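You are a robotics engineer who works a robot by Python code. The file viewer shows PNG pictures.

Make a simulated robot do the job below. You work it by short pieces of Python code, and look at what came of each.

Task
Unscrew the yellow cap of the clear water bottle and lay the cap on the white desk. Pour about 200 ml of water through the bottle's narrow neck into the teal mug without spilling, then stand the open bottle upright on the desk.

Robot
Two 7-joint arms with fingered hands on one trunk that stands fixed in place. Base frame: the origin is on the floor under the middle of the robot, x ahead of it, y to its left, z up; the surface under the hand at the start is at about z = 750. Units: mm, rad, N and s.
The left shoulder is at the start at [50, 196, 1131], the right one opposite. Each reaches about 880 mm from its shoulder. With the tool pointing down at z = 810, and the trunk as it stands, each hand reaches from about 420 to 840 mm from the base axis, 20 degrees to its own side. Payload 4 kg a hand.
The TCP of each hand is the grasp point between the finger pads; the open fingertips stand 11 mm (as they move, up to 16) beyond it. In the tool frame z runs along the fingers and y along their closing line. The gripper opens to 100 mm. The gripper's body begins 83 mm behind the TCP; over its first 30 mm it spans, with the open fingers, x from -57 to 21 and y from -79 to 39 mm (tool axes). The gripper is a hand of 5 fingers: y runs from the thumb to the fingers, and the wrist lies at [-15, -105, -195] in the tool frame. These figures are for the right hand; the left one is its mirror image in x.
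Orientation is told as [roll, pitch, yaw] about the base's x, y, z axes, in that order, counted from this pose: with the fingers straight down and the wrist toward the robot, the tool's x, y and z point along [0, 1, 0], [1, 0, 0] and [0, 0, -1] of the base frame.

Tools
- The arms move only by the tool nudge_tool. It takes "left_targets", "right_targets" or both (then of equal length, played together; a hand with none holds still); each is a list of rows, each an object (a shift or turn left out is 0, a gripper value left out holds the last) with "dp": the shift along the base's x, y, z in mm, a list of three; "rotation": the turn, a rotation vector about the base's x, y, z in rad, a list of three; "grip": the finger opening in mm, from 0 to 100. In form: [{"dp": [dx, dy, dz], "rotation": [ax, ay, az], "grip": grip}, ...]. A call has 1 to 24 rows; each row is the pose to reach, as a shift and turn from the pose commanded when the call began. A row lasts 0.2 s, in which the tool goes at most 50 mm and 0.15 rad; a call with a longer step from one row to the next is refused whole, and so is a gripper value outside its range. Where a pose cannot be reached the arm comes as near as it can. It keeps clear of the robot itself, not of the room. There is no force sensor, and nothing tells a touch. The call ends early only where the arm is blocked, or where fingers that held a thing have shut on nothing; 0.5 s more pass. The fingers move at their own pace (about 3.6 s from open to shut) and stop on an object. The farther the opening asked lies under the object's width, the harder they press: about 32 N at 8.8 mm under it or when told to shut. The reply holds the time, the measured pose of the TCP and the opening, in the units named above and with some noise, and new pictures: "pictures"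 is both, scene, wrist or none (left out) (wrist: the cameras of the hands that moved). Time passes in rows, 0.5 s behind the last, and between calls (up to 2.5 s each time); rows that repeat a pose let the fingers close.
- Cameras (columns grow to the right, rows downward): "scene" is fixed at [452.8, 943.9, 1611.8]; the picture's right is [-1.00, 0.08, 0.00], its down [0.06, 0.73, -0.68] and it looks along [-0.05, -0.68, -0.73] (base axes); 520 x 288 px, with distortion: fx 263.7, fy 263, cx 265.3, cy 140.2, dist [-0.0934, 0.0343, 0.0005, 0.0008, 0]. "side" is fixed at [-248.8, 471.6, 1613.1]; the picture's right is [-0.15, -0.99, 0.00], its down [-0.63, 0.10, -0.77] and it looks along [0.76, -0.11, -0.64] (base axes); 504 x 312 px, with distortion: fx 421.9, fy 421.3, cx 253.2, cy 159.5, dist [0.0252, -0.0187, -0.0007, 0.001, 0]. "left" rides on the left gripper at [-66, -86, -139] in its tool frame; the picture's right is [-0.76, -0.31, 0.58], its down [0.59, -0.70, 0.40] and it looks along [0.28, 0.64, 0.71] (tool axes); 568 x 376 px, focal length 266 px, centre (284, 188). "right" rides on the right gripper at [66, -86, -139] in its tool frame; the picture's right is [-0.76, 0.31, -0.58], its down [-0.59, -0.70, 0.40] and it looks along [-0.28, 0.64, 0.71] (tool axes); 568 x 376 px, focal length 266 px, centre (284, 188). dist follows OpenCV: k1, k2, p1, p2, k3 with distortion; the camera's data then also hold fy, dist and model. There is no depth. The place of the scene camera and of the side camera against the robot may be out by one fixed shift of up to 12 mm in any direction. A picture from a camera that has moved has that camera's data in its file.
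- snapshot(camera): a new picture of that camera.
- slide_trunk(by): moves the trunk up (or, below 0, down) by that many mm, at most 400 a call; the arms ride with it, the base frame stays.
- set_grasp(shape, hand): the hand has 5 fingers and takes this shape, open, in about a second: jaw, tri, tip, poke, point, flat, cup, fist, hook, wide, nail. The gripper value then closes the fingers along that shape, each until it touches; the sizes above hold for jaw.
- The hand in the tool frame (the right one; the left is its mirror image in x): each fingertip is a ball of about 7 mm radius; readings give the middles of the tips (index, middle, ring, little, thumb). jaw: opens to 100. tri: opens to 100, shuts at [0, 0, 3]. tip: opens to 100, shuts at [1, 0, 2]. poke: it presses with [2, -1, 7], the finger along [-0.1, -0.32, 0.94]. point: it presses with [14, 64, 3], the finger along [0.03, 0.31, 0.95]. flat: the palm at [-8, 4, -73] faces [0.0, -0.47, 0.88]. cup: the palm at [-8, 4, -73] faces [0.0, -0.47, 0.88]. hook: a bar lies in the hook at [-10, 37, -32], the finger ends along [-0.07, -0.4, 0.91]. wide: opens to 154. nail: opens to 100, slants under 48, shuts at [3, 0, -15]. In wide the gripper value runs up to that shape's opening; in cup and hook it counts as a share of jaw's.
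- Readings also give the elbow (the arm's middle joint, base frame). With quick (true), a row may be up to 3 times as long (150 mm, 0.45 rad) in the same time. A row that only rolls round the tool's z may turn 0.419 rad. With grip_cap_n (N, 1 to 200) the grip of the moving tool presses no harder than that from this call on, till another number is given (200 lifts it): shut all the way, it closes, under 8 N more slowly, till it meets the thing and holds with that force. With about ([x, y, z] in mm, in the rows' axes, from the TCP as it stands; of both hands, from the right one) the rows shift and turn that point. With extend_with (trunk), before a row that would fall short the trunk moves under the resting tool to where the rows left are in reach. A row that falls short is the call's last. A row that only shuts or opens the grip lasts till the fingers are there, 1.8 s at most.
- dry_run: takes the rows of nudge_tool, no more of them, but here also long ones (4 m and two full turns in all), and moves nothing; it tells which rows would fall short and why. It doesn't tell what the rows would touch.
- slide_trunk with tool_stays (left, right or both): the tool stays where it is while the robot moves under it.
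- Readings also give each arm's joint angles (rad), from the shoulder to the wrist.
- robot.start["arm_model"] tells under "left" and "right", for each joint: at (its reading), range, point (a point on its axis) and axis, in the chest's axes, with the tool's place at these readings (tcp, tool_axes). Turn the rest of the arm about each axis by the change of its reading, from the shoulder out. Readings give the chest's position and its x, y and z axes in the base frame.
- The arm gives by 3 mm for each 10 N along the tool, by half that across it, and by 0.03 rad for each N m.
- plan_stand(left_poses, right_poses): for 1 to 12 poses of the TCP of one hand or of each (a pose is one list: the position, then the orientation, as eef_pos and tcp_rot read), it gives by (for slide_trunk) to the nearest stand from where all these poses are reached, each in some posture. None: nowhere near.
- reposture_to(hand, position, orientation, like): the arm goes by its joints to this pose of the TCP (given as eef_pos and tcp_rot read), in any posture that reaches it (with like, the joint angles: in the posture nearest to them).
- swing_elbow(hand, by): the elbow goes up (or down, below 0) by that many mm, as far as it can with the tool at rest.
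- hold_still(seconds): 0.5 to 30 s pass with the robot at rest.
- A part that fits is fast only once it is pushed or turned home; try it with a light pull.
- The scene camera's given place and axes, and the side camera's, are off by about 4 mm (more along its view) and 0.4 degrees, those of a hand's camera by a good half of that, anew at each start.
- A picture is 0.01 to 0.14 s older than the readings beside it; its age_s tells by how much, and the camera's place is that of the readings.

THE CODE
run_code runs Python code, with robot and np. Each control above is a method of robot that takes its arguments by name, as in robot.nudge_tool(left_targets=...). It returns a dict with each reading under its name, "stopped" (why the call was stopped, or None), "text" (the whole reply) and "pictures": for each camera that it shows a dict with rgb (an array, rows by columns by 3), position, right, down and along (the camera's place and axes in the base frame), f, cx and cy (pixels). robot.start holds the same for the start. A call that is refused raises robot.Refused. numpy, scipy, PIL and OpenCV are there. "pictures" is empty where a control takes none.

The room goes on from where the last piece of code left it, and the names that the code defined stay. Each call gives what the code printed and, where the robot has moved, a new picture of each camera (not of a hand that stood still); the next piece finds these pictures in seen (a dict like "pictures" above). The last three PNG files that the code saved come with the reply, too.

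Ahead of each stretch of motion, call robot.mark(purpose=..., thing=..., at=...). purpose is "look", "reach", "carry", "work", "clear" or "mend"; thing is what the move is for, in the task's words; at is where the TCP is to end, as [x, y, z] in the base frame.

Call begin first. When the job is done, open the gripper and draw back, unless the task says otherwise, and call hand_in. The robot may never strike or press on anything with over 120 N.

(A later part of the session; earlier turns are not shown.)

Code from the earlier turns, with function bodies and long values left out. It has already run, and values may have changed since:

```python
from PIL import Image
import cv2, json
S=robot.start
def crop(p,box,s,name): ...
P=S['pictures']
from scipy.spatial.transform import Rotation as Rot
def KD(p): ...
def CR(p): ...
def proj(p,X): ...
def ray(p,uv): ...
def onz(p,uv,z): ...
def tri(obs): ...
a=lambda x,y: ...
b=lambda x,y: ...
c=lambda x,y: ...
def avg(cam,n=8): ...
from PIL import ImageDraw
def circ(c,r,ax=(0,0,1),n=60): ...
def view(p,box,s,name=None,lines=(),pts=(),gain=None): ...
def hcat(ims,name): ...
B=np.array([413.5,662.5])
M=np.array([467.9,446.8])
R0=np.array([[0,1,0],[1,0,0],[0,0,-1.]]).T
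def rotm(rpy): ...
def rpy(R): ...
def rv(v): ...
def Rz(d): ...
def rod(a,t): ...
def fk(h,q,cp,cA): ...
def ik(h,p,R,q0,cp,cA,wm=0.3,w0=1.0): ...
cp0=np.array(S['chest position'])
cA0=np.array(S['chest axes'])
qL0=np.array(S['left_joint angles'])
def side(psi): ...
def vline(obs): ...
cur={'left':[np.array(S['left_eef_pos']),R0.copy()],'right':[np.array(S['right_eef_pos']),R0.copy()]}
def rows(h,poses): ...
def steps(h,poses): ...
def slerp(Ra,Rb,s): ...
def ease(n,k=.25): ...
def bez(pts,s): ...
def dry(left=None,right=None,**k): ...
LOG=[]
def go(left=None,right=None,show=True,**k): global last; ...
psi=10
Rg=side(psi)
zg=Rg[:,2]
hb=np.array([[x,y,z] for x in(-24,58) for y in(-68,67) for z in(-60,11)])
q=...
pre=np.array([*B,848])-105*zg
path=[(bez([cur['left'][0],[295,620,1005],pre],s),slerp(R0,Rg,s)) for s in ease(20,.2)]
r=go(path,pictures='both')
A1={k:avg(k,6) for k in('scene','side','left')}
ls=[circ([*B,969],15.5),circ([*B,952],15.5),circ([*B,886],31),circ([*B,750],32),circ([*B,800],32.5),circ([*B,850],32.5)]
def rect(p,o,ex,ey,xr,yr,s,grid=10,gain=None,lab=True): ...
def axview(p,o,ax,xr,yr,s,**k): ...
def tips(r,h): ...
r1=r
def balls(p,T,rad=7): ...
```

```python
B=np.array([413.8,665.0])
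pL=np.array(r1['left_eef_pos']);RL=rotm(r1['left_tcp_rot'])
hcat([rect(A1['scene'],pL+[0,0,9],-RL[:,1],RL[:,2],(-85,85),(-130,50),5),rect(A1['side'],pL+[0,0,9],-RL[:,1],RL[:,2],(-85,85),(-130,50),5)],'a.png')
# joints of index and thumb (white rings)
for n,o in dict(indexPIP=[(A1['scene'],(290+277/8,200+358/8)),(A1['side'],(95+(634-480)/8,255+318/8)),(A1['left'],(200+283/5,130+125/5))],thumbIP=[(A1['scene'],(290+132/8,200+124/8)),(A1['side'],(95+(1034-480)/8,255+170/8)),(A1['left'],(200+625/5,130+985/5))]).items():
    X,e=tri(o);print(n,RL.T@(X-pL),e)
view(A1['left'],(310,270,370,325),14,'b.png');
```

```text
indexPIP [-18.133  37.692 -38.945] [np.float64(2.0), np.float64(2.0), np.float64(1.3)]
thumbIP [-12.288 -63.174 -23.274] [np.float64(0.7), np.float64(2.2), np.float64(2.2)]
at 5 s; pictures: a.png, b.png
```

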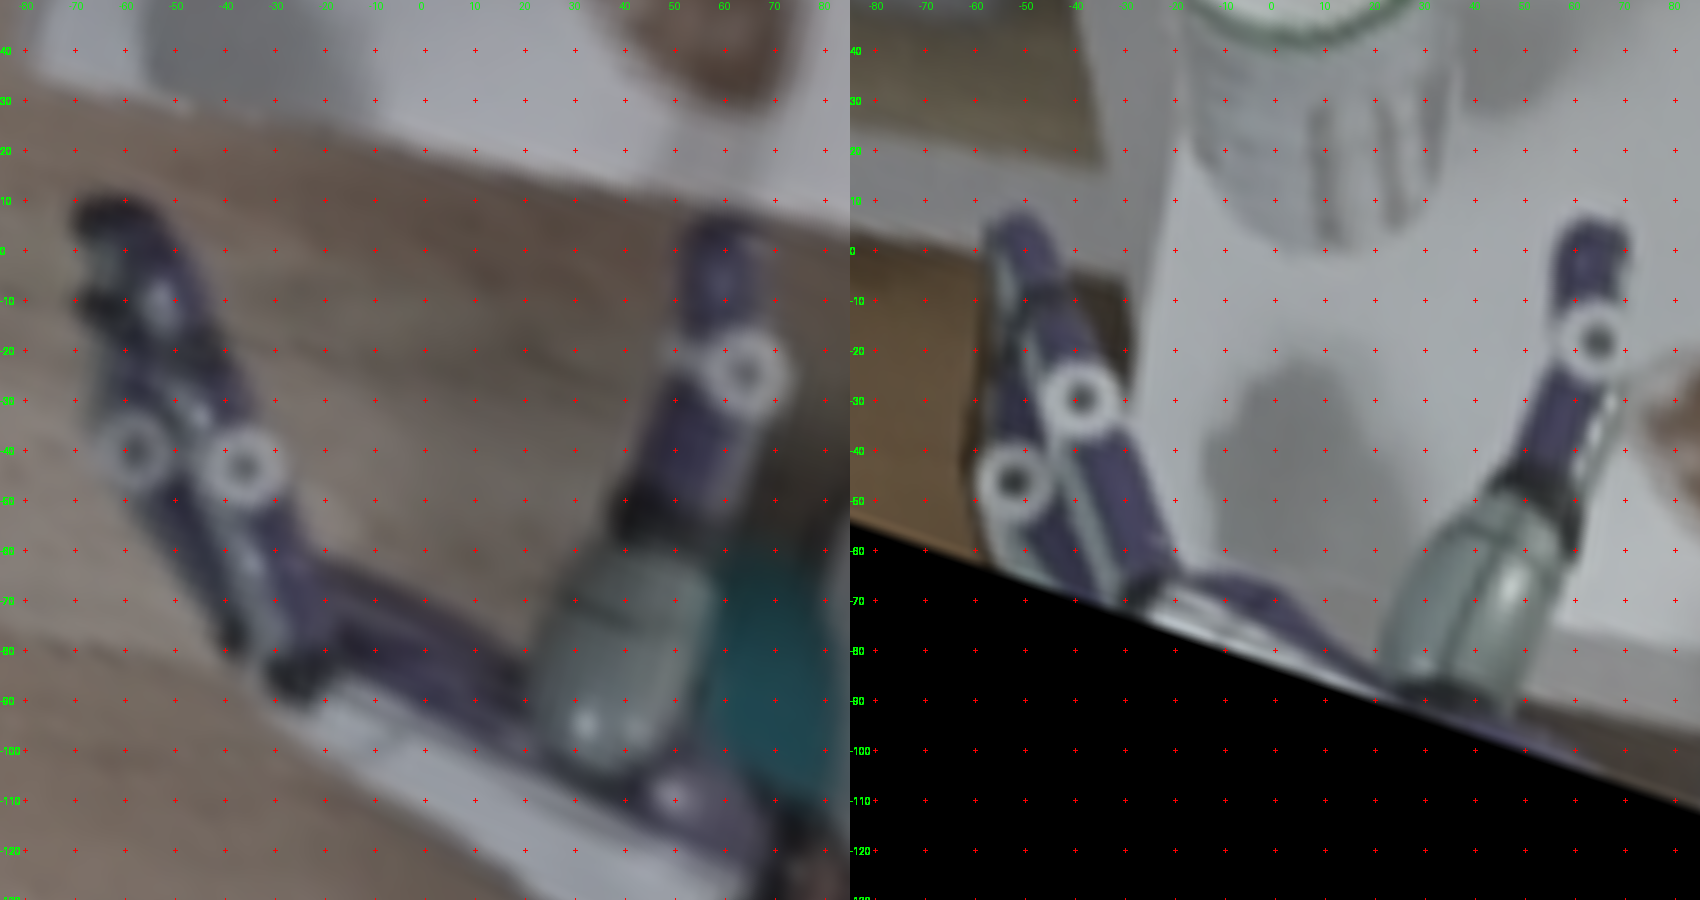

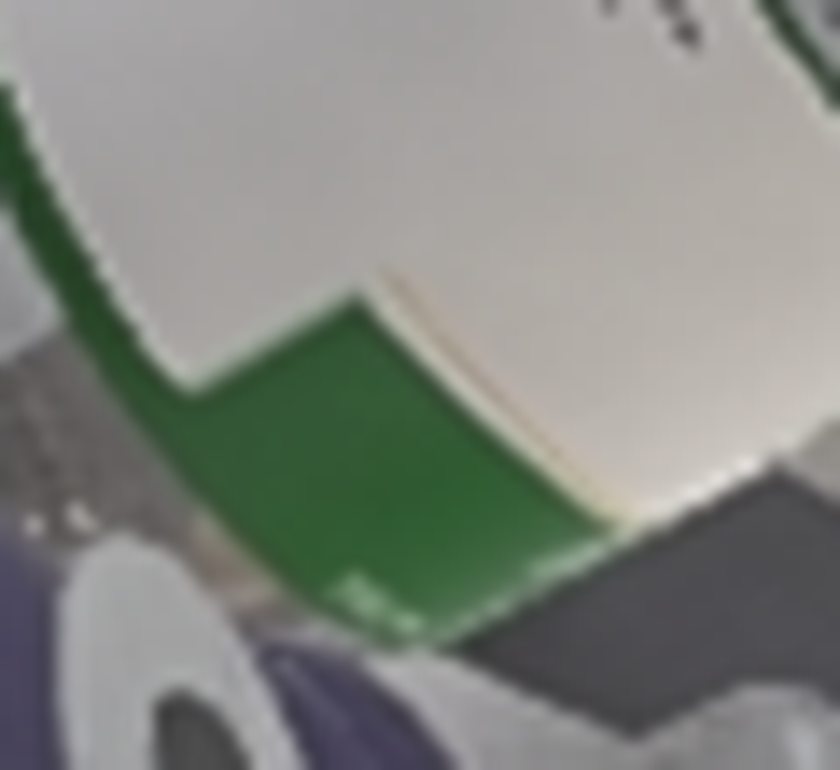

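```python
G=np.array([*B,846])+11*zg+1*Rg[:,1]
p0=cur['left'][0]
path=[(p0+(G-p0)*s,Rg,100) for s in ease(7,.3)]
path[-1]=(G,Rg,92)
path+=[(G,Rg,0)]
robot.mark(purpose='reach',thing='clear water bottle',at=G.round().tolist())
r=go(path);print(r['left_fingertips']);r2=r
A2={k:avg(k,4) for k in('scene','side','left')}
axview(A2['left'],[*B,0],[0,0,1],(-55,55),(790,985),6).save('a.png')
pL=np.array(r['left_eef_pos']);RL=rotm(r['left_tcp_rot'])
hcat([view(A2['scene'],(240,205,320,285),10),view(A2['side'],(95,190,195,300),8)],'b.png')
print(r['text'])
```

```text
left t 9.0 pos [422.3, 667.7, 846.3] err [-2.2 -0.2  0.3] [ 0.002  0.002 -0.001] grip 49.7 q [0.307, 0.035, 1.178, 1.662, 0.935, -0.436, 0.489] elbow [134.4, 238.2, 795.3]
[[-5.9, 34.2, 3.7], [10.8, 31.8, 3.1], [28.4, 34.8, -0.3], [43.4, 34.6, -13.6], [0.2, -33.6, 2.9]]
time: 9.0
left_eef_pos: [422.3, 667.7, 846.3]
left_tcp_rot: [-1.569, -0.002, 1.744]
left_grip_width: 49.7
left_shape: jaw
left_fingertips: [[-5.9, 34.2, 3.7], [10.8, 31.8, 3.1], [28.4, 34.8, -0.3], [43.4, 34.6, -13.6], [0.2, -33.6, 2.9]]
left_joint angles: [0.307, 0.035, 1.178, 1.662, 0.935, -0.436, 0.489]
left_elbow: [134.4, 238.2, 795.3]
right_eef_pos: [621.3, 62.2, 1094.3]
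right_tcp_rot: [0.001, 0.0, 0.0]
right_grip_width: 100.0
right_shape: jaw
right_fingertips: [[5.8, 54.8, -0.2], [-10.7, 57.4, 3.5], [-27.5, 57.4, 0.5], [-43.4, 53.1, -21.7], [-0.3, -58.2, 2.4]]
right_joint angles: [1.592, 0.066, -0.949, 1.375, 0.717, -1.838, 0.946]
right_elbow: [393.7, -191.5, 1122.9]
left joints allow a turn about the tool's z of: [0.0, -2.094]
trunk travel left (down, up): [-329.0, 417.0]
chest position: [30.5, 0.9, 1132.3]
chest axes: [[0.9949, -0.0002, -0.1005], [0.0002, 1.0, -0.0002], [0.1005, 0.0002, 0.9949]]
at 9 s; pictures: scene, left, side, a.png, b.png
```

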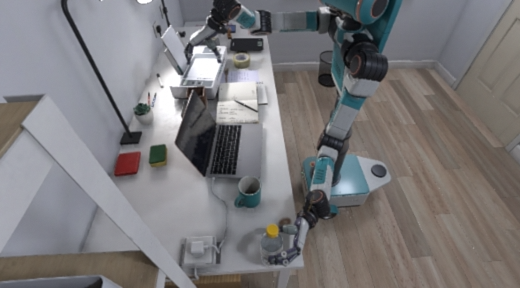

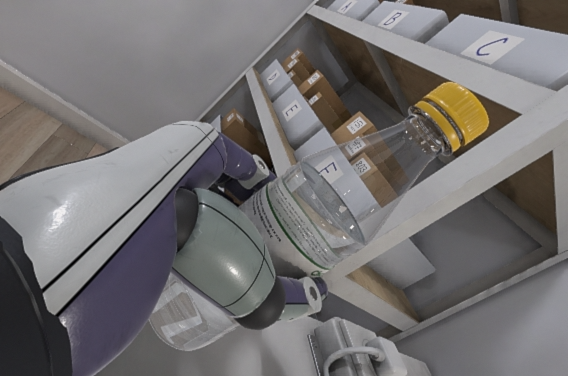

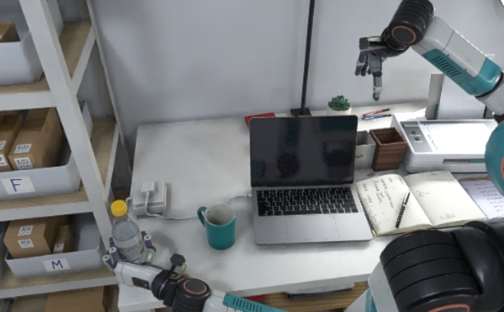

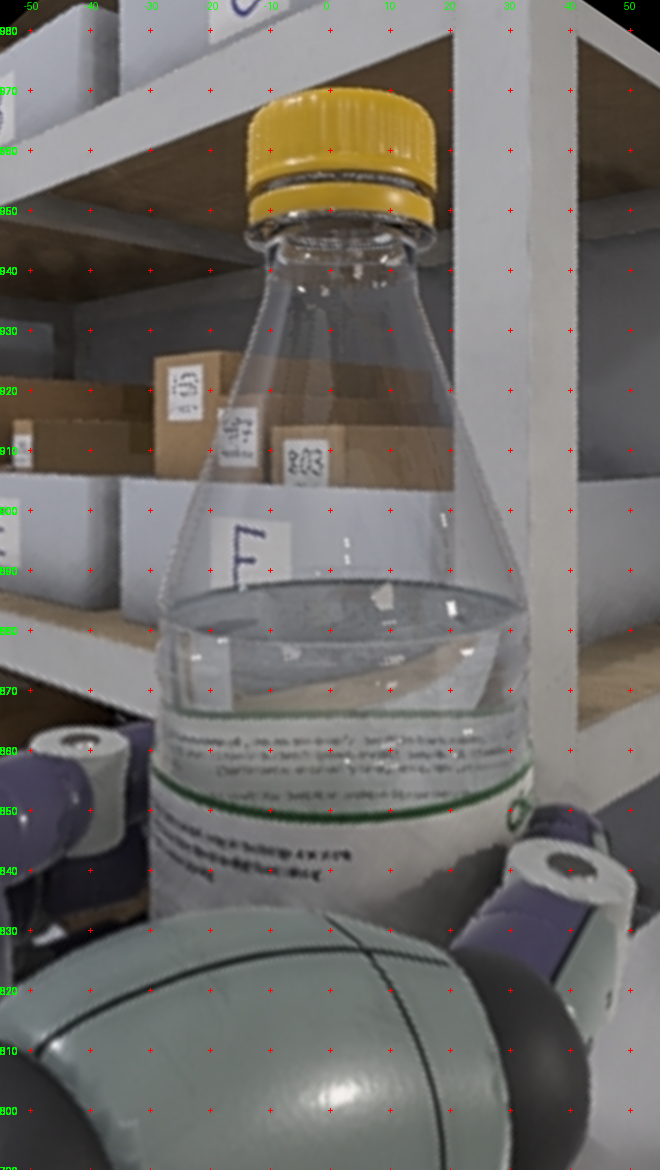

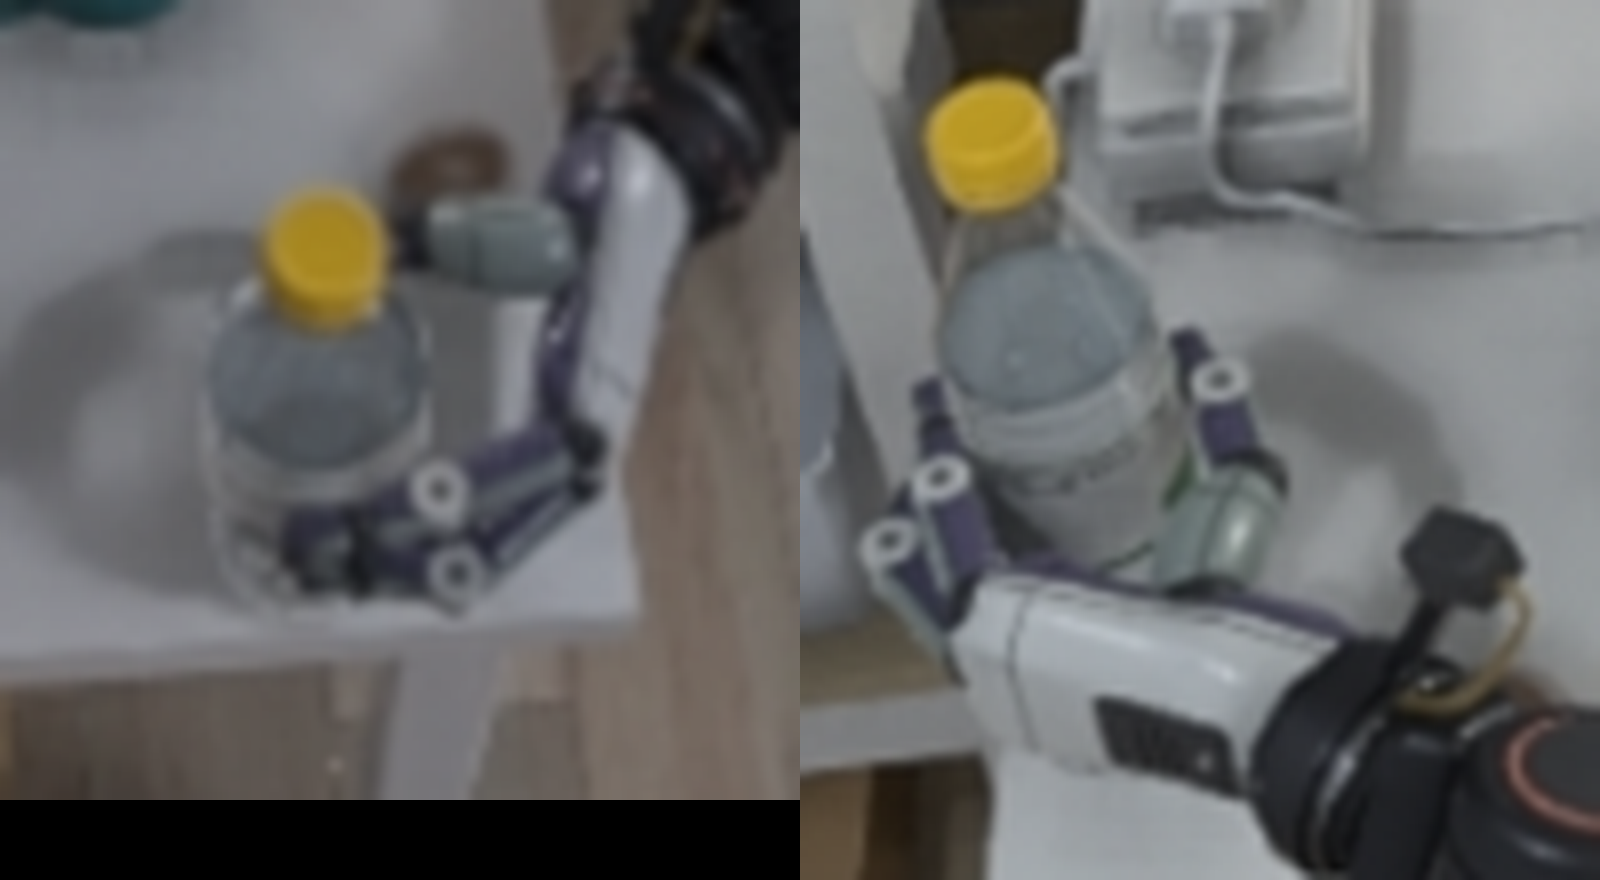

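```python
Gm=np.array(r2['left_eef_pos'])
for X in([365,150],[365,190],[365,230]):
    for y0 in(-60,-40,-20):
        p=np.array([*X,990.])
        path=[(p+[0,0,45],Rz(y0)@R0),(p,Rz(y0)@R0)]+[(p,Rz(y)@R0) for y in range(y0+20,281,20)]
        r=robot.dry_run(right_targets=rows('right',path));print(X,y0,len(path),r['text'][:330].replace('\n',' | '))
```

```text
[365, 150] -60 19 right hand would fall short: row 15, 16, 17, 18, 19 (row 15: the arm would meet the robot's body; short by 0.0 mm and 1.326 rad; another posture of the arm reaches the last pose; with extend_with the robot looks for a place from which the rows are in reach) | right fingertips at the last pose, as now bent (base frame): [[380.0, 97
[365, 150] -40 18 right hand would fall short: row 14, 15, 16, 17, 18 (row 14: the arm would meet the robot's body; short by 0.0 mm and 1.344 rad; another posture of the arm reaches the last pose; with extend_with the robot looks for a place from which the rows are in reach) | right fingertips at the last pose, as now bent (base frame): [[380.0, 97
[365, 150] -20 17 right hand would fall short: row 13, 14, 15, 16, 17 (row 13: the arm would meet the robot's body; short by 0.0 mm and 1.344 rad; another posture of the arm reaches the last pose; with extend_with the robot looks for a place from which the rows are in reach) | right fingertips at the last pose, as now bent (base frame): [[380.0, 97
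[365, 190] -60 19 right hand would fall short: row 15, 16, 17, 18, 19 (row 15: joint 2, 6 at its end (1 is at the shoulder); short by 2.0 mm and 1.536 rad; no clear posture reaches the last pose from here; it does with the tool turned by [0.262, 0.052, 0.0] rad about the base axes; with extend_with the robot looks for a place from which the rows 
[365, 190] -40 18 right hand would fall short: row 14, 15, 16, 17, 18 (row 14: joint 2, 6 at its end (1 is at the shoulder); short by 2.0 mm and 1.536 rad; no clear posture reaches the last pose from here; it does with the tool turned by [0.262, 0.052, 0.0] rad about the base axes; with extend_with the robot looks for a place from which the rows 
[365, 190] -20 17 right hand would fall short: row 13, 14, 15, 16, 17 (row 13: joint 2, 6 at its end (1 is at the shoulder); short by 2.0 mm and 1.536 rad; no clear posture reaches the last pose from here; it does with the tool turned by [0.262, 0.052, 0.0] rad about the base axes; with extend_with the robot looks for a place from which the rows 
[365, 230] -60 19 right hand would fall short: row 1, 2, 3, 15, 16, 17, 18, 19 (row 1: joint 2, 6 at its end (1 is at the shoulder); short by 34.0 mm and 0.122 rad; no clear posture reaches the last pose from here; it does with the tool turned by [0.262, 0.052, 0.0] rad about the base axes; with extend_with the robot looks for a place from which 
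[365, 230] -40 18 right hand would fall short: row 1, 2, 14, 15, 16, 17, 18 (row 1: joint 2, 6 at its end (1 is at the shoulder); short by 5.0 mm and 0.017 rad; no clear posture reaches the last pose from here; it does with the tool turned by [0.262, 0.052, 0.0] rad about the base axes; with extend_with the robot looks for a place from which the 
[365, 230] -20 17 right hand would fall short: row 13, 14, 15, 16, 17 (row 13: joint 2, 6 at its end (1 is at the shoulder); short by 1.0 mm and 2.164 rad; no clear posture reaches the last pose from here; it does with the tool turned by [0.262, 0.052, 0.0] rad about the base axes; with extend_with the robot looks for a place from which the rows
at 9 s; pictures: scene, side
```

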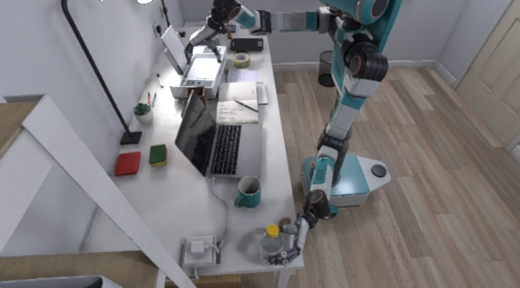

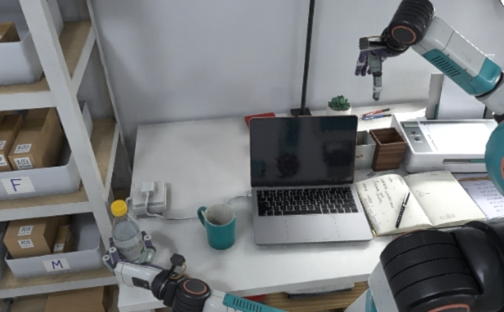

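```python
U=np.array([365,190.])
robot.mark(purpose='reach',thing='yellow cap',at=[365,190,1045])
r=robot.set_grasp(shape='tri',hand='right');print(r['right_fingertips'],r['left_fingertips'],r['left_grip_width'])
boff=Rg.T@(np.array([*B,846])-G)+np.array([0,-1.5,0])   # bottle axis in commanded tool frame
print(boff)
def Lpose(c,R): return (np.array(c,float)-R@boff,R)
c0=G+Rg@boff
ss=ease(24,.3)
ctrl=[c0,c0+[0,0,60],[300,600,885],[300,420,880],[365,190,871]]
pathL=[Lpose(bez(ctrl,s),side(10-78*s**1.6)) for s in ss]
pr0=cur['right'][0]
pathR=[(bez([pr0,[400,170,1094],[*U,1045]],s),Rz(-40*s)@R0,100-45*s) for s in ss]
print(steps('left',pathL),steps('right',pathR))
q=np.array(r['left_joint angles'])
for p,R in pathL:
    q,e=ik('left',p,R,q,cp0,cA0);pt=fk('left',q,cp0,cA0)[2];c_=p+R@boff
    print(c_.round(),np.linalg.norm(c_[:2]-M).round(),q.round(2),round(e,1),pt[3].round(),pt[5].round())
dry(pathL,pathR);
```

```text
[[9.3, 54.8, 0.6], [-8.6, 56.6, 3.5], [-25.0, -16.2, -37.6], [-35.9, -13.1, -39.9], [-0.3, -58.2, 2.4]] [[-5.9, 34.2, 3.7], [10.8, 31.8, 3.1], [28.2, 33.3, 1.3], [41.9, 34.8, -13.0], [0.2, -32.7, 3.4]] 48.5
[  0.   -2.5 -11. ]
(np.float64(45.36851320070116), 0.11032878956715052) (np.float64(23.60956275468908), 0.041555458380817444)
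[414. 664. 847.] 223.0 [ 0.29  0.04  1.16  1.66  0.92 -0.41  0.53] 0.0 [127. 239. 798.] [251. 530. 832.]
[414. 663. 850.] 223.0 [ 0.28  0.05  1.14  1.67  0.9  -0.41  0.57] 0.0 [122. 242. 797.] [250. 531. 835.]
[413. 663. 854.] 223.0 [ 0.26  0.06  1.13  1.68  0.87 -0.41  0.61] 0.0 [118. 244. 796.] [249. 531. 839.]
[411. 662. 860.] 222.0 [ 0.24  0.07  1.12  1.7   0.85 -0.42  0.66] 0.0 [112. 247. 796.] [246. 532. 845.]
[408. 659. 866.] 221.0 [ 0.21  0.08  1.1   1.72  0.85 -0.43  0.7 ] 0.0 [102. 251. 794.] [240. 532. 851.]
[402. 654. 872.] 218.0 [ 0.17  0.09  1.09  1.76  0.86 -0.45  0.75] 0.0 [ 87. 255. 793.] [230. 532. 857.]
[393. 646. 878.] 213.0 [ 0.1   0.11  1.07  1.79  0.9  -0.46  0.78] 0.0 [ 65. 260. 792.] [217. 531. 863.]
[382. 634. 882.] 206.0 [ 0.01  0.13  1.05  1.84  0.98 -0.47  0.8 ] 0.0 [ 36. 266. 793.] [200. 529. 867.]
[371. 618. 885.] 197.0 [-0.08  0.14  1.02  1.88  1.08 -0.46  0.79] 0.0 [  4. 270. 797.] [182. 524. 870.]
[359. 599. 886.] 187.0 [-0.18  0.15  1.    1.92  1.21 -0.46  0.74] 0.0 [-26. 273. 804.] [165. 518. 871.]
[349. 576. 886.] 176.0 [-0.25  0.14  0.99  1.96  1.36 -0.47  0.66] 0.0 [-51. 270. 810.] [149. 510. 871.]
[340. 549. 886.] 164.0 [-0.31  0.12  0.99  2.    1.49 -0.52  0.56] 0.0 [-69. 262. 814.] [135. 500. 871.]
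[332. 519. 885.] 153.0 [-0.35  0.08  0.99  2.04  1.6  -0.59  0.47] 0.0 [-82. 251. 817.] [124. 488. 870.]
[328. 485. 883.] 145.0 [-0.38  0.05  0.97  2.08  1.68 -0.65  0.4 ] 0.0 [-93. 240. 820.] [117. 474. 868.]
[325. 447. 881.] 143.0 [-0.42  0.02  0.94  2.12  1.74 -0.71  0.34] 0.0 [-104.  230.  824.] [115. 457. 867.]
[326. 406. 880.] 148.0 [-0.45  0.01  0.88  2.16  1.78 -0.75  0.3 ] 0.0 [-113.  223.  829.] [118. 438. 865.]
[330. 362. 878.] 162.0 [-0.48  0.    0.81  2.2   1.8  -0.78  0.26] 0.0 [-122.  220.  833.] [126. 417. 863.]
[335. 319. 876.] 184.0 [-0.51  0.01  0.71  2.23  1.8  -0.79  0.24] 0.0 [-127.  222.  836.] [139. 395. 861.]
[342. 282. 875.] 207.0 [-0.52  0.04  0.62  2.25  1.78 -0.78  0.23] 0.0 [-128.  229.  837.] [154. 375. 860.]
[350. 249. 873.] 230.0 [-0.52  0.07  0.53  2.26  1.76 -0.77  0.23] 0.0 [-126.  237.  837.] [169. 357. 858.]
[356. 224. 872.] 250.0 [-0.51  0.11  0.45  2.26  1.74 -0.75  0.23] 0.0 [-121.  247.  836.] [182. 342. 857.]
[361. 205. 872.] 264.0 [-0.49  0.14  0.39  2.26  1.72 -0.73  0.24] 0.0 [-116.  256.  835.] [192. 331. 857.]
[364. 194. 871.] 274.0 [-0.49  0.16  0.36  2.26  1.71 -0.71  0.25] 0.0 [-113.  263.  834.] [199. 324. 856.]
[365. 190. 871.] 277.0 [-0.49  0.18  0.34  2.26  1.71 -0.7   0.25] 0.0 [-112.  268.  835.] [201. 322. 856.]
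every row is in reach
left fingertips at the last pose, as now bent (base frame): [[404.0, 189.0, 878.0], [402.0, 190.0, 861.0], [403.0, 192.0, 844.0], [398.0, 206.0, 829.0], [341.0, 165.0, 872.0]]
right fingertips at the last pose, as now bent (base frame): [[412.0, 161.0, 1045.0], [402.0, 146.0, 1041.0], [336.0, 181.0, 1083.0], [331.0, 171.0, 1085.0], [320.0, 227.0, 1042.0]]
at 10 s; pictures: scene, side
```

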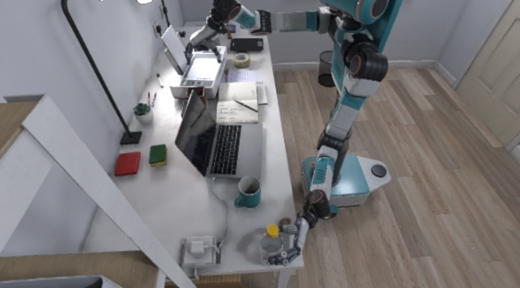

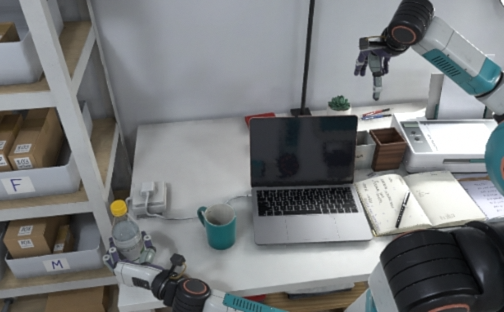

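```python
def ymask(p):
    h=cv2.cvtColor(p['rgb'],cv2.COLOR_RGB2HSV);m=(h[...,0]>18)&(h[...,0]<32)&(h[...,1]>140)&(h[...,2]>70);return m
def ycen(p):
    m=cv2.morphologyEx(ymask(p).astype(np.uint8),cv2.MORPH_CLOSE,np.ones((7,7),np.uint8));n,l,st,ce=cv2.connectedComponentsWithStats(m);i=1+np.argmax(st[1:,4]);return ce[i]+.5,st[i,4]
p=avg('left',3);print(ycen(A2['left']),ycen(p),A2['left']['position'],p['position'])
hcat([axview(A2['left'],[*B,0],[0,0,1],(-55,55),(730,985),4),axview(p,[*B,0],[0,0,1],(-55,55),(730,985),4)],'a.png');A2b=p
```

```text
(array([456.693, 113.518]), np.int32(2844)) (array([456.279, 112.712]), np.int32(2804)) [302.8 557.7 910.6] [302.9 557.7 910.6]
at 10 s; pictures: a.png
```

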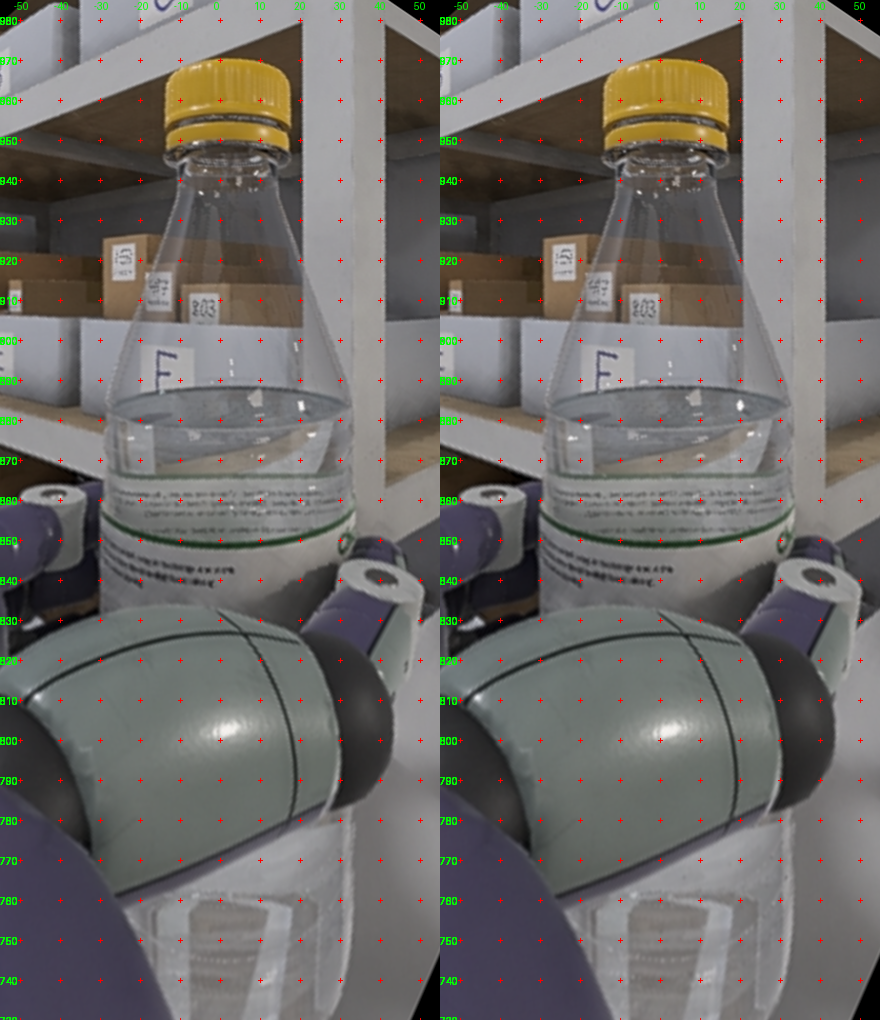

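```python
ctrl=[c0,c0+[0,0,60],[312,600,885],[305,420,880],[365,190,871]]
pathL=[Lpose(bez(ctrl,s),side(10-78*s**1.6)) for s in ss]
robot.mark(purpose='carry',thing='clear water bottle',at=pathL[-1][0].round().tolist())
r=go(pathL,pathR);r3=r;print(r['text'])
A3={k:avg(k,4) for k in('scene','side','left','right')}
print(ycen(A3['left']))
ls=[circ([*U,990],15.5),circ([*U,977.5],15.5),circ([*U,909],30.5),circ([*U,885],32),circ([*U,833],32)]
view(A3['left'],(130,0,568,376),3,'a.png',lines=ls+balls(A3['left'],tips(r,'right')))
view(A3['right'],(100,100,420,376),4,'b.png',lines=ls+balls(A3['right'],tips(r,'right')));
```

```text
left t 15.4 pos [371.4, 180.3, 871.5] err [-0.  -0.4  0.5] [ 0.001 -0.002  0.   ] grip 45.8 q [-0.529, 0.304, 0.278, 2.265, 1.799, -0.562, 0.206] elbow [-118.7, 303.6, 849.4]
right t 15.4 pos [364.9, 190.9, 1044.8] err [-0.1  0.9 -0.2] [-0.003 -0.001  0.003] grip 56.5 q [2.199, -0.304, -1.625, 1.585, 1.7, -1.894, 2.492] elbow [323.8, -63.2, 1288.3]
time: 15.4
left_eef_pos: [371.4, 180.3, 871.5]
left_tcp_rot: [-1.57, -0.002, 0.384]
left_grip_width: 45.8
left_shape: jaw
left_fingertips: [[-5.9, 34.2, 3.7], [10.2, 32.5, 3.6], [28.2, 33.3, 1.3], [41.9, 34.8, -13.0], [0.2, -32.7, 3.4]]
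left_joint angles: [-0.529, 0.304, 0.278, 2.265, 1.799, -0.562, 0.206]
left_elbow: [-118.7, 303.6, 849.4]
right_eef_pos: [364.9, 190.9, 1044.8]
right_tcp_rot: [-0.002, -0.003, -0.695]
right_grip_width: 56.5
right_shape: tri
right_fingertips: [[8.5, 34.8, 4.1], [-8.5, 34.7, 4.1], [-24.2, -17.5, -40.5], [-32.6, -16.0, -49.6], [0.6, -36.4, 3.2]]
right_joint angles: [2.199, -0.304, -1.625, 1.585, 1.7, -1.894, 2.492]
right_elbow: [323.8, -63.2, 1288.3]
left joints allow a turn about the tool's z of: [3.316, -0.175]
right joints allow a turn about the tool's z of: [0.349, -4.538]
trunk travel left (down, up): [-329.0, 417.0]
chest position: [30.5, 1.0, 1132.5]
chest axes: [[0.9949, 0.0001, -0.1004], [-0.0002, 1.0, -0.0003], [0.1004, 0.0003, 0.9949]]
(array([453.658, 110.673]), np.int32(2579))
at 15 s; pictures: scene, right, left, side, a.png, b.png
```

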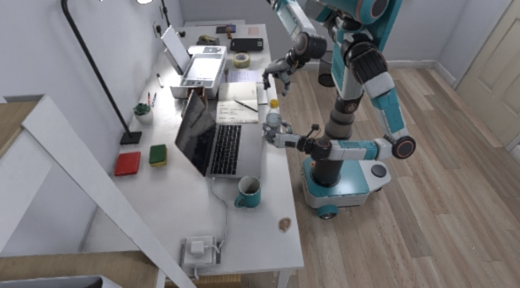

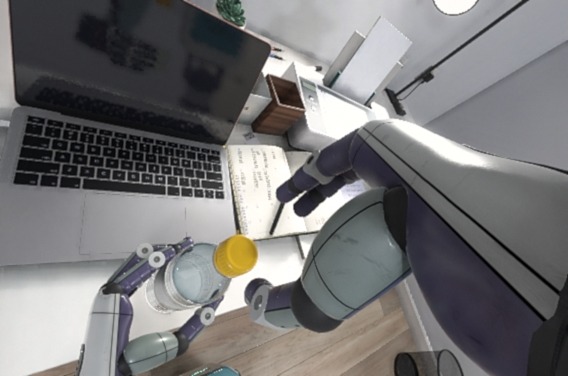

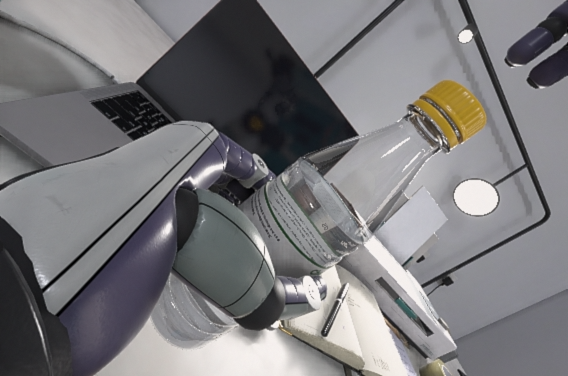

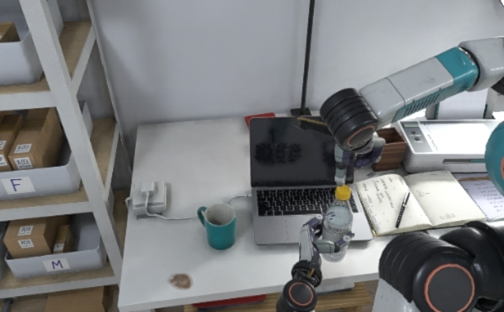

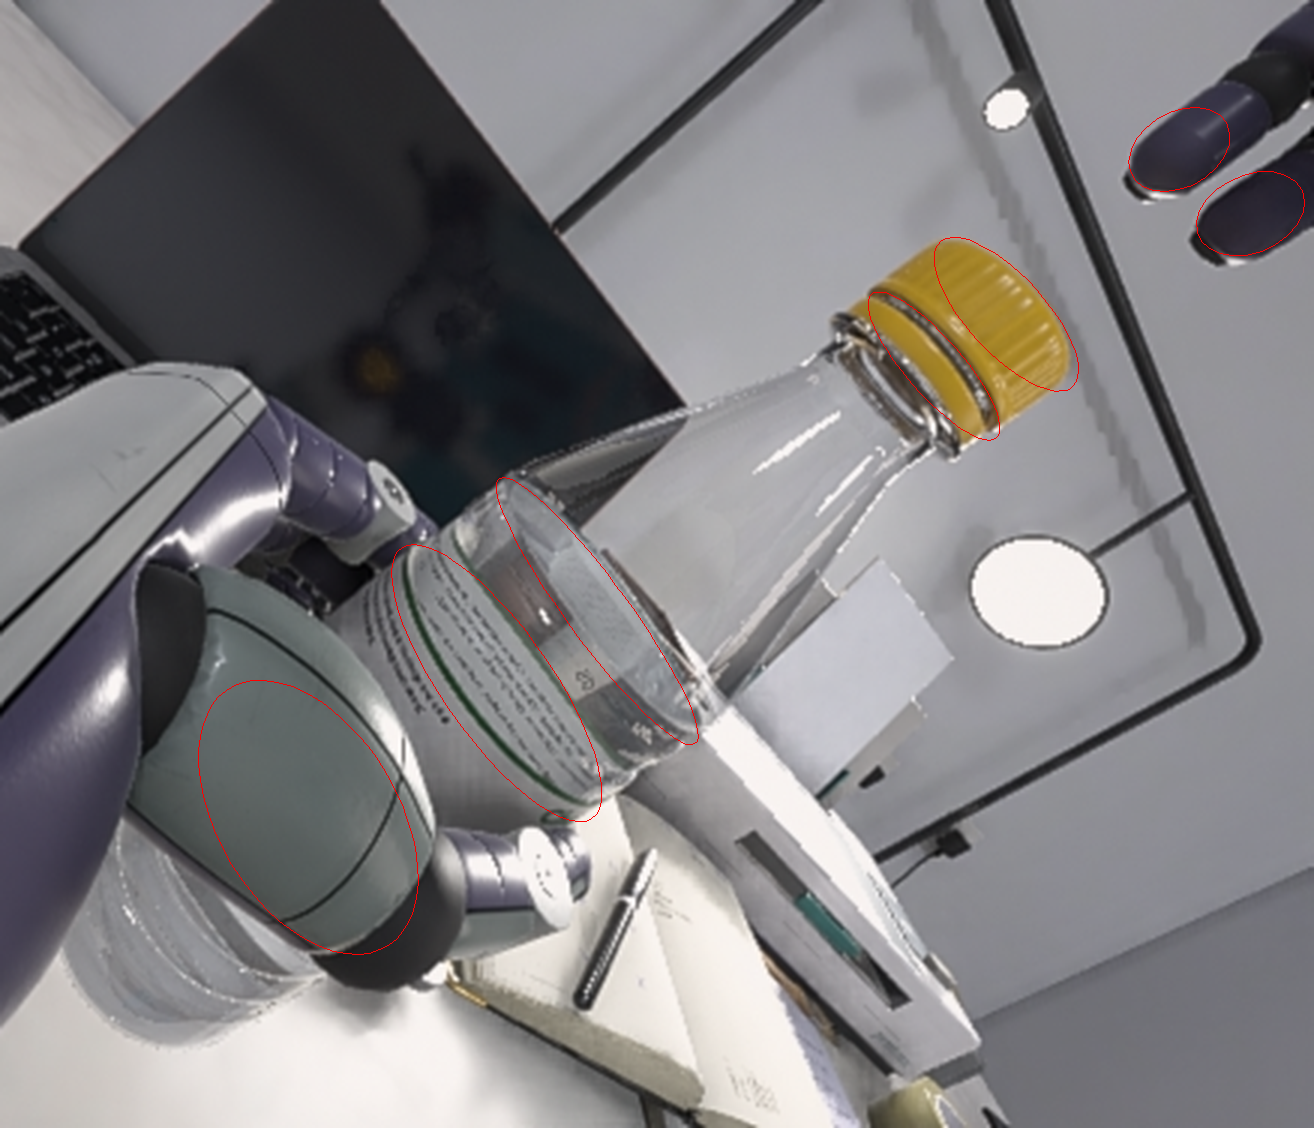

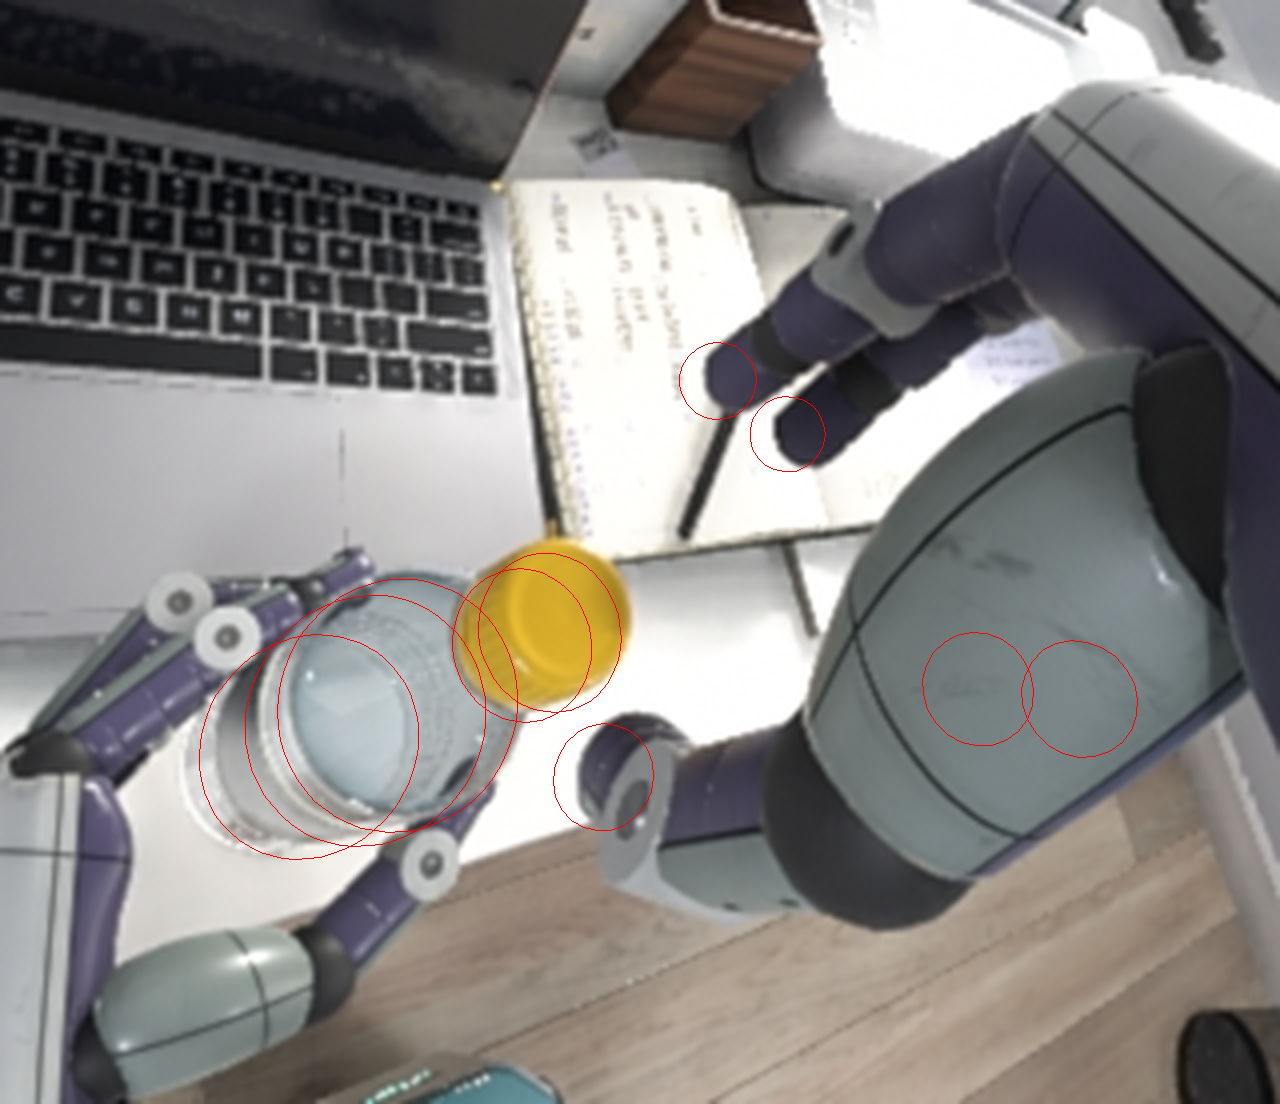

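```python
def four(A,o,ax,name,xr=(-50,50),yr=(-110,140),s=5,cams=('left','right','side')):
    hcat([axview(A[k],o,ax,xr,yr,s) for k in cams],name)
    for k in cams:
        ex=np.cross(np.array(o)-A[k]['position'],ax);print(k,'ex',(ex/np.linalg.norm(ex)).round(3),A[k]['position'])
four(A3,[*U,871],[0,0,1],'a.png',yr=(-110,165))
hcat([rect(A3['right'],[*U,z],[0,-1,0],[1,0,0],(-50,50),(-50,50),6) for z in(990,909,885)],'b.png')
print(tips(r3,'left'))
```

```text
left ex [-0.565 -0.825  0.   ] [239.3 276.  937.3]
right ex [-0.974 -0.228  0.   ] [ 340.5  294.8 1182.4]
side ex [-0.417 -0.909  0.   ] [-248.8  471.6 1613.1]
[[404.486 189.673 877.465]
 [402.898 189.153 861.362]
 [402.806 191.612 843.366]
 [398.861 205.453 829.68 ]
 [342.356 164.897 871.232]]
at 15 s; pictures: a.png, b.png
```

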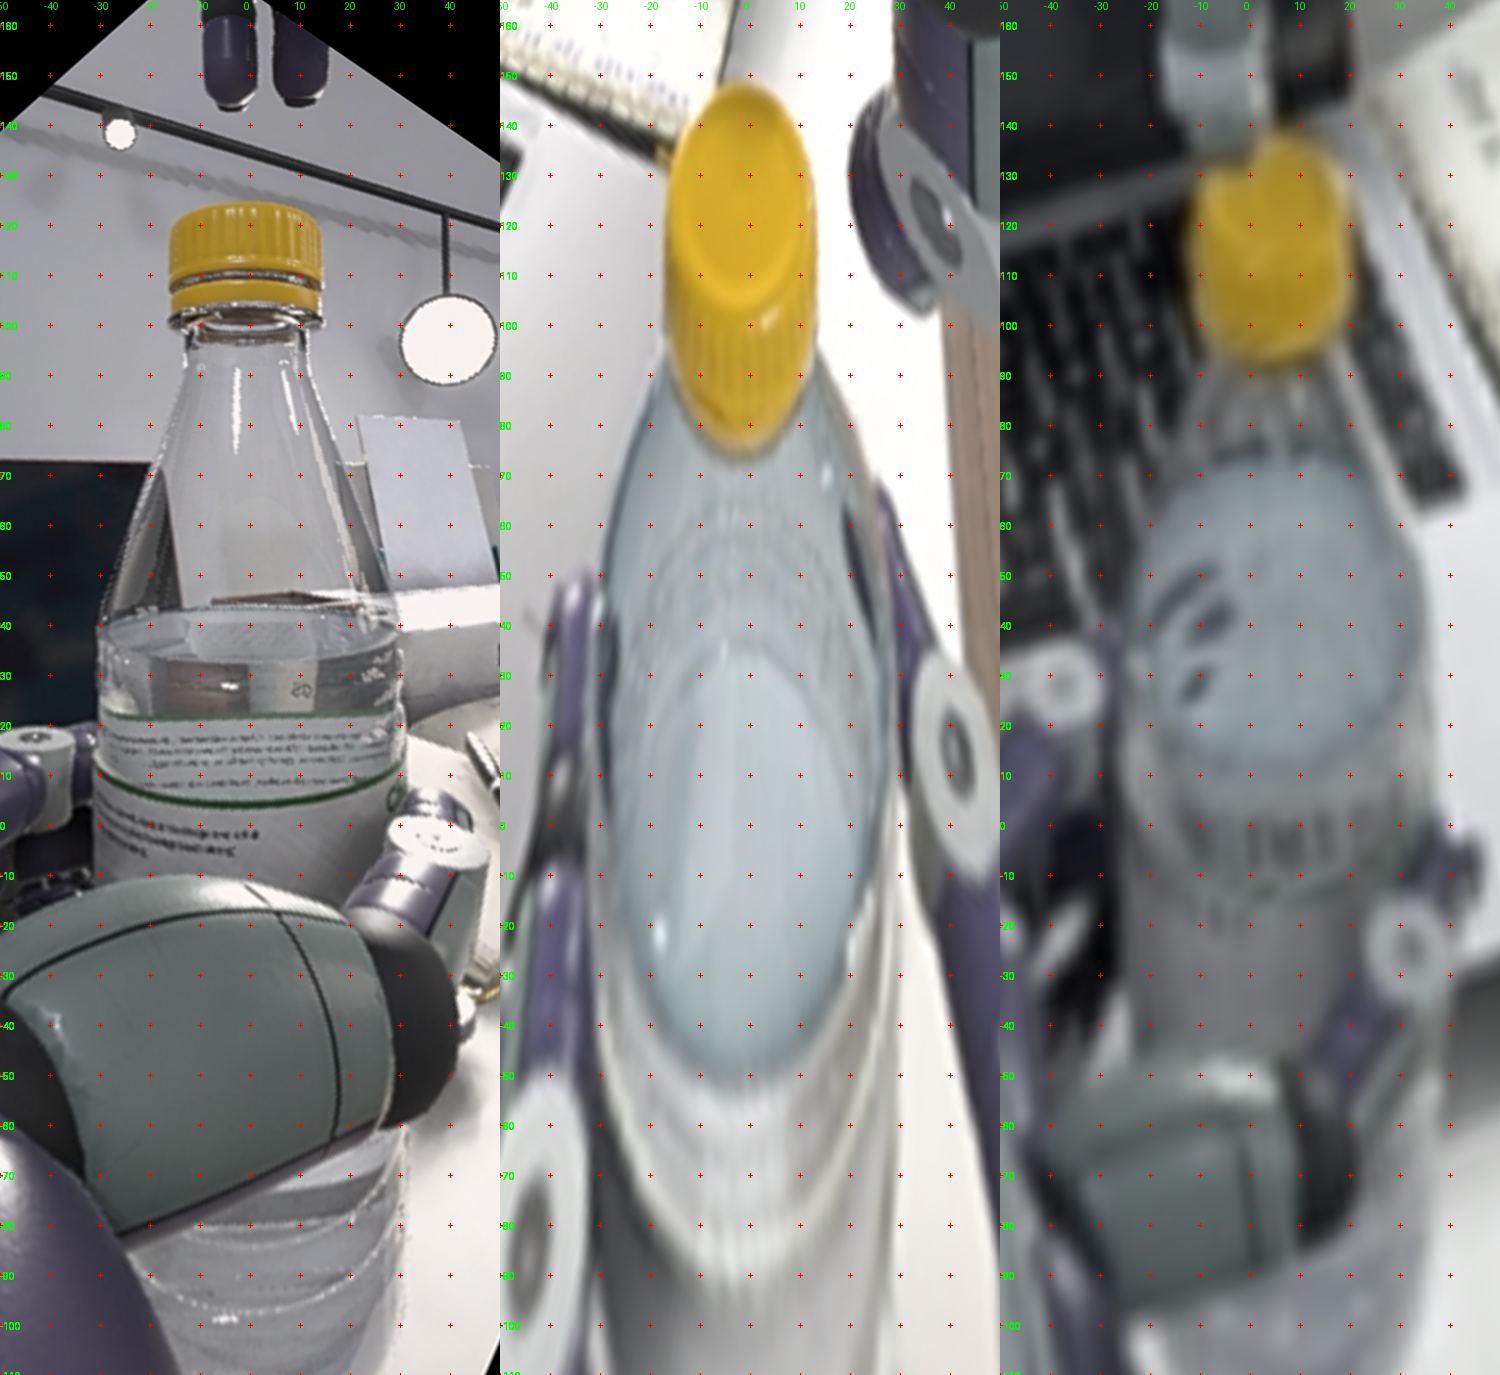

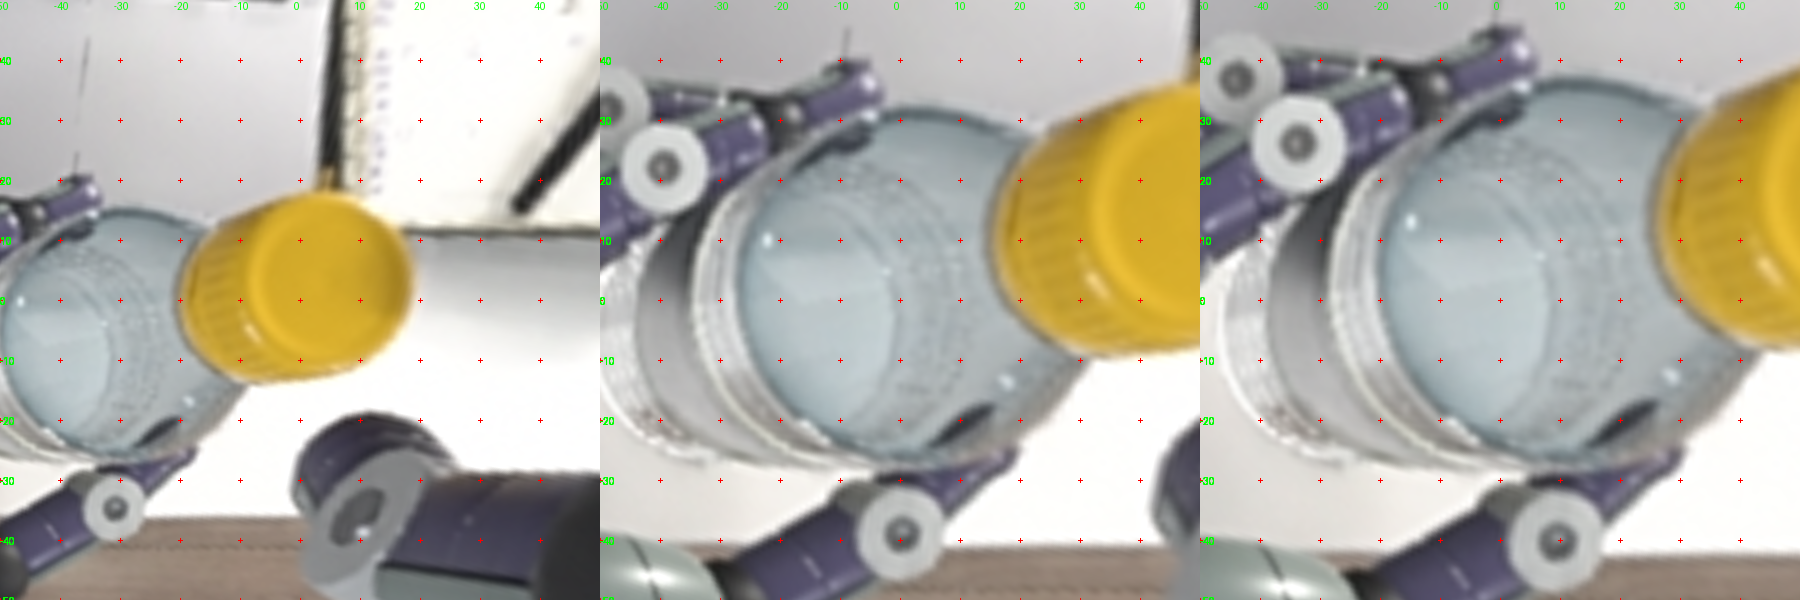

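```python
C=np.array([367.1,188.8,988.0]);p0=cur['right'][0];Rc=Rz(-40)@R0
path=[(p0+(C-p0)*s,Rc,55-9*s) for s in ease(5,.3)]+[(C,Rc,0)]
robot.mark(purpose='reach',thing='yellow cap',at=C.round().tolist())
r=go(right=path);r4=r;print(r['right_fingertips'],r['left_eef_pos'],r['left_tcp_rot'],r['left_grip_width'])
A4={k:avg(k,3) for k in('left','right')}
def capview(p,s=10,zr=(955,1025)): return axview(p,[*C[:2],0],[0,0,1],(-40,40),zr,s,grid=5)
hcat([capview(A4['left']),view(A4['right'],(200,170,340,310),5)],'a.png')
```

```text
right t 19.1 pos [366.3, 188.2, 987.8] err [-0.8 -0.6 -0.2] [-0.005  0.003 -0.002] grip 15.4 q [2.11, -0.326, -1.71, 1.627, 1.641, -1.833, 2.566] elbow [336.9, -58.4, 1259.1]
[[19.0, 15.0, 3.3], [-10.7, 11.8, 1.6], [-22.5, -20.5, -55.2], [-30.6, -15.9, -61.4], [3.5, -19.6, 3.4]] [371.7, 180.8, 871.9] [-1.571, 0.003, 0.387] 45.6
at 19 s; pictures: scene, right, side, a.png
```

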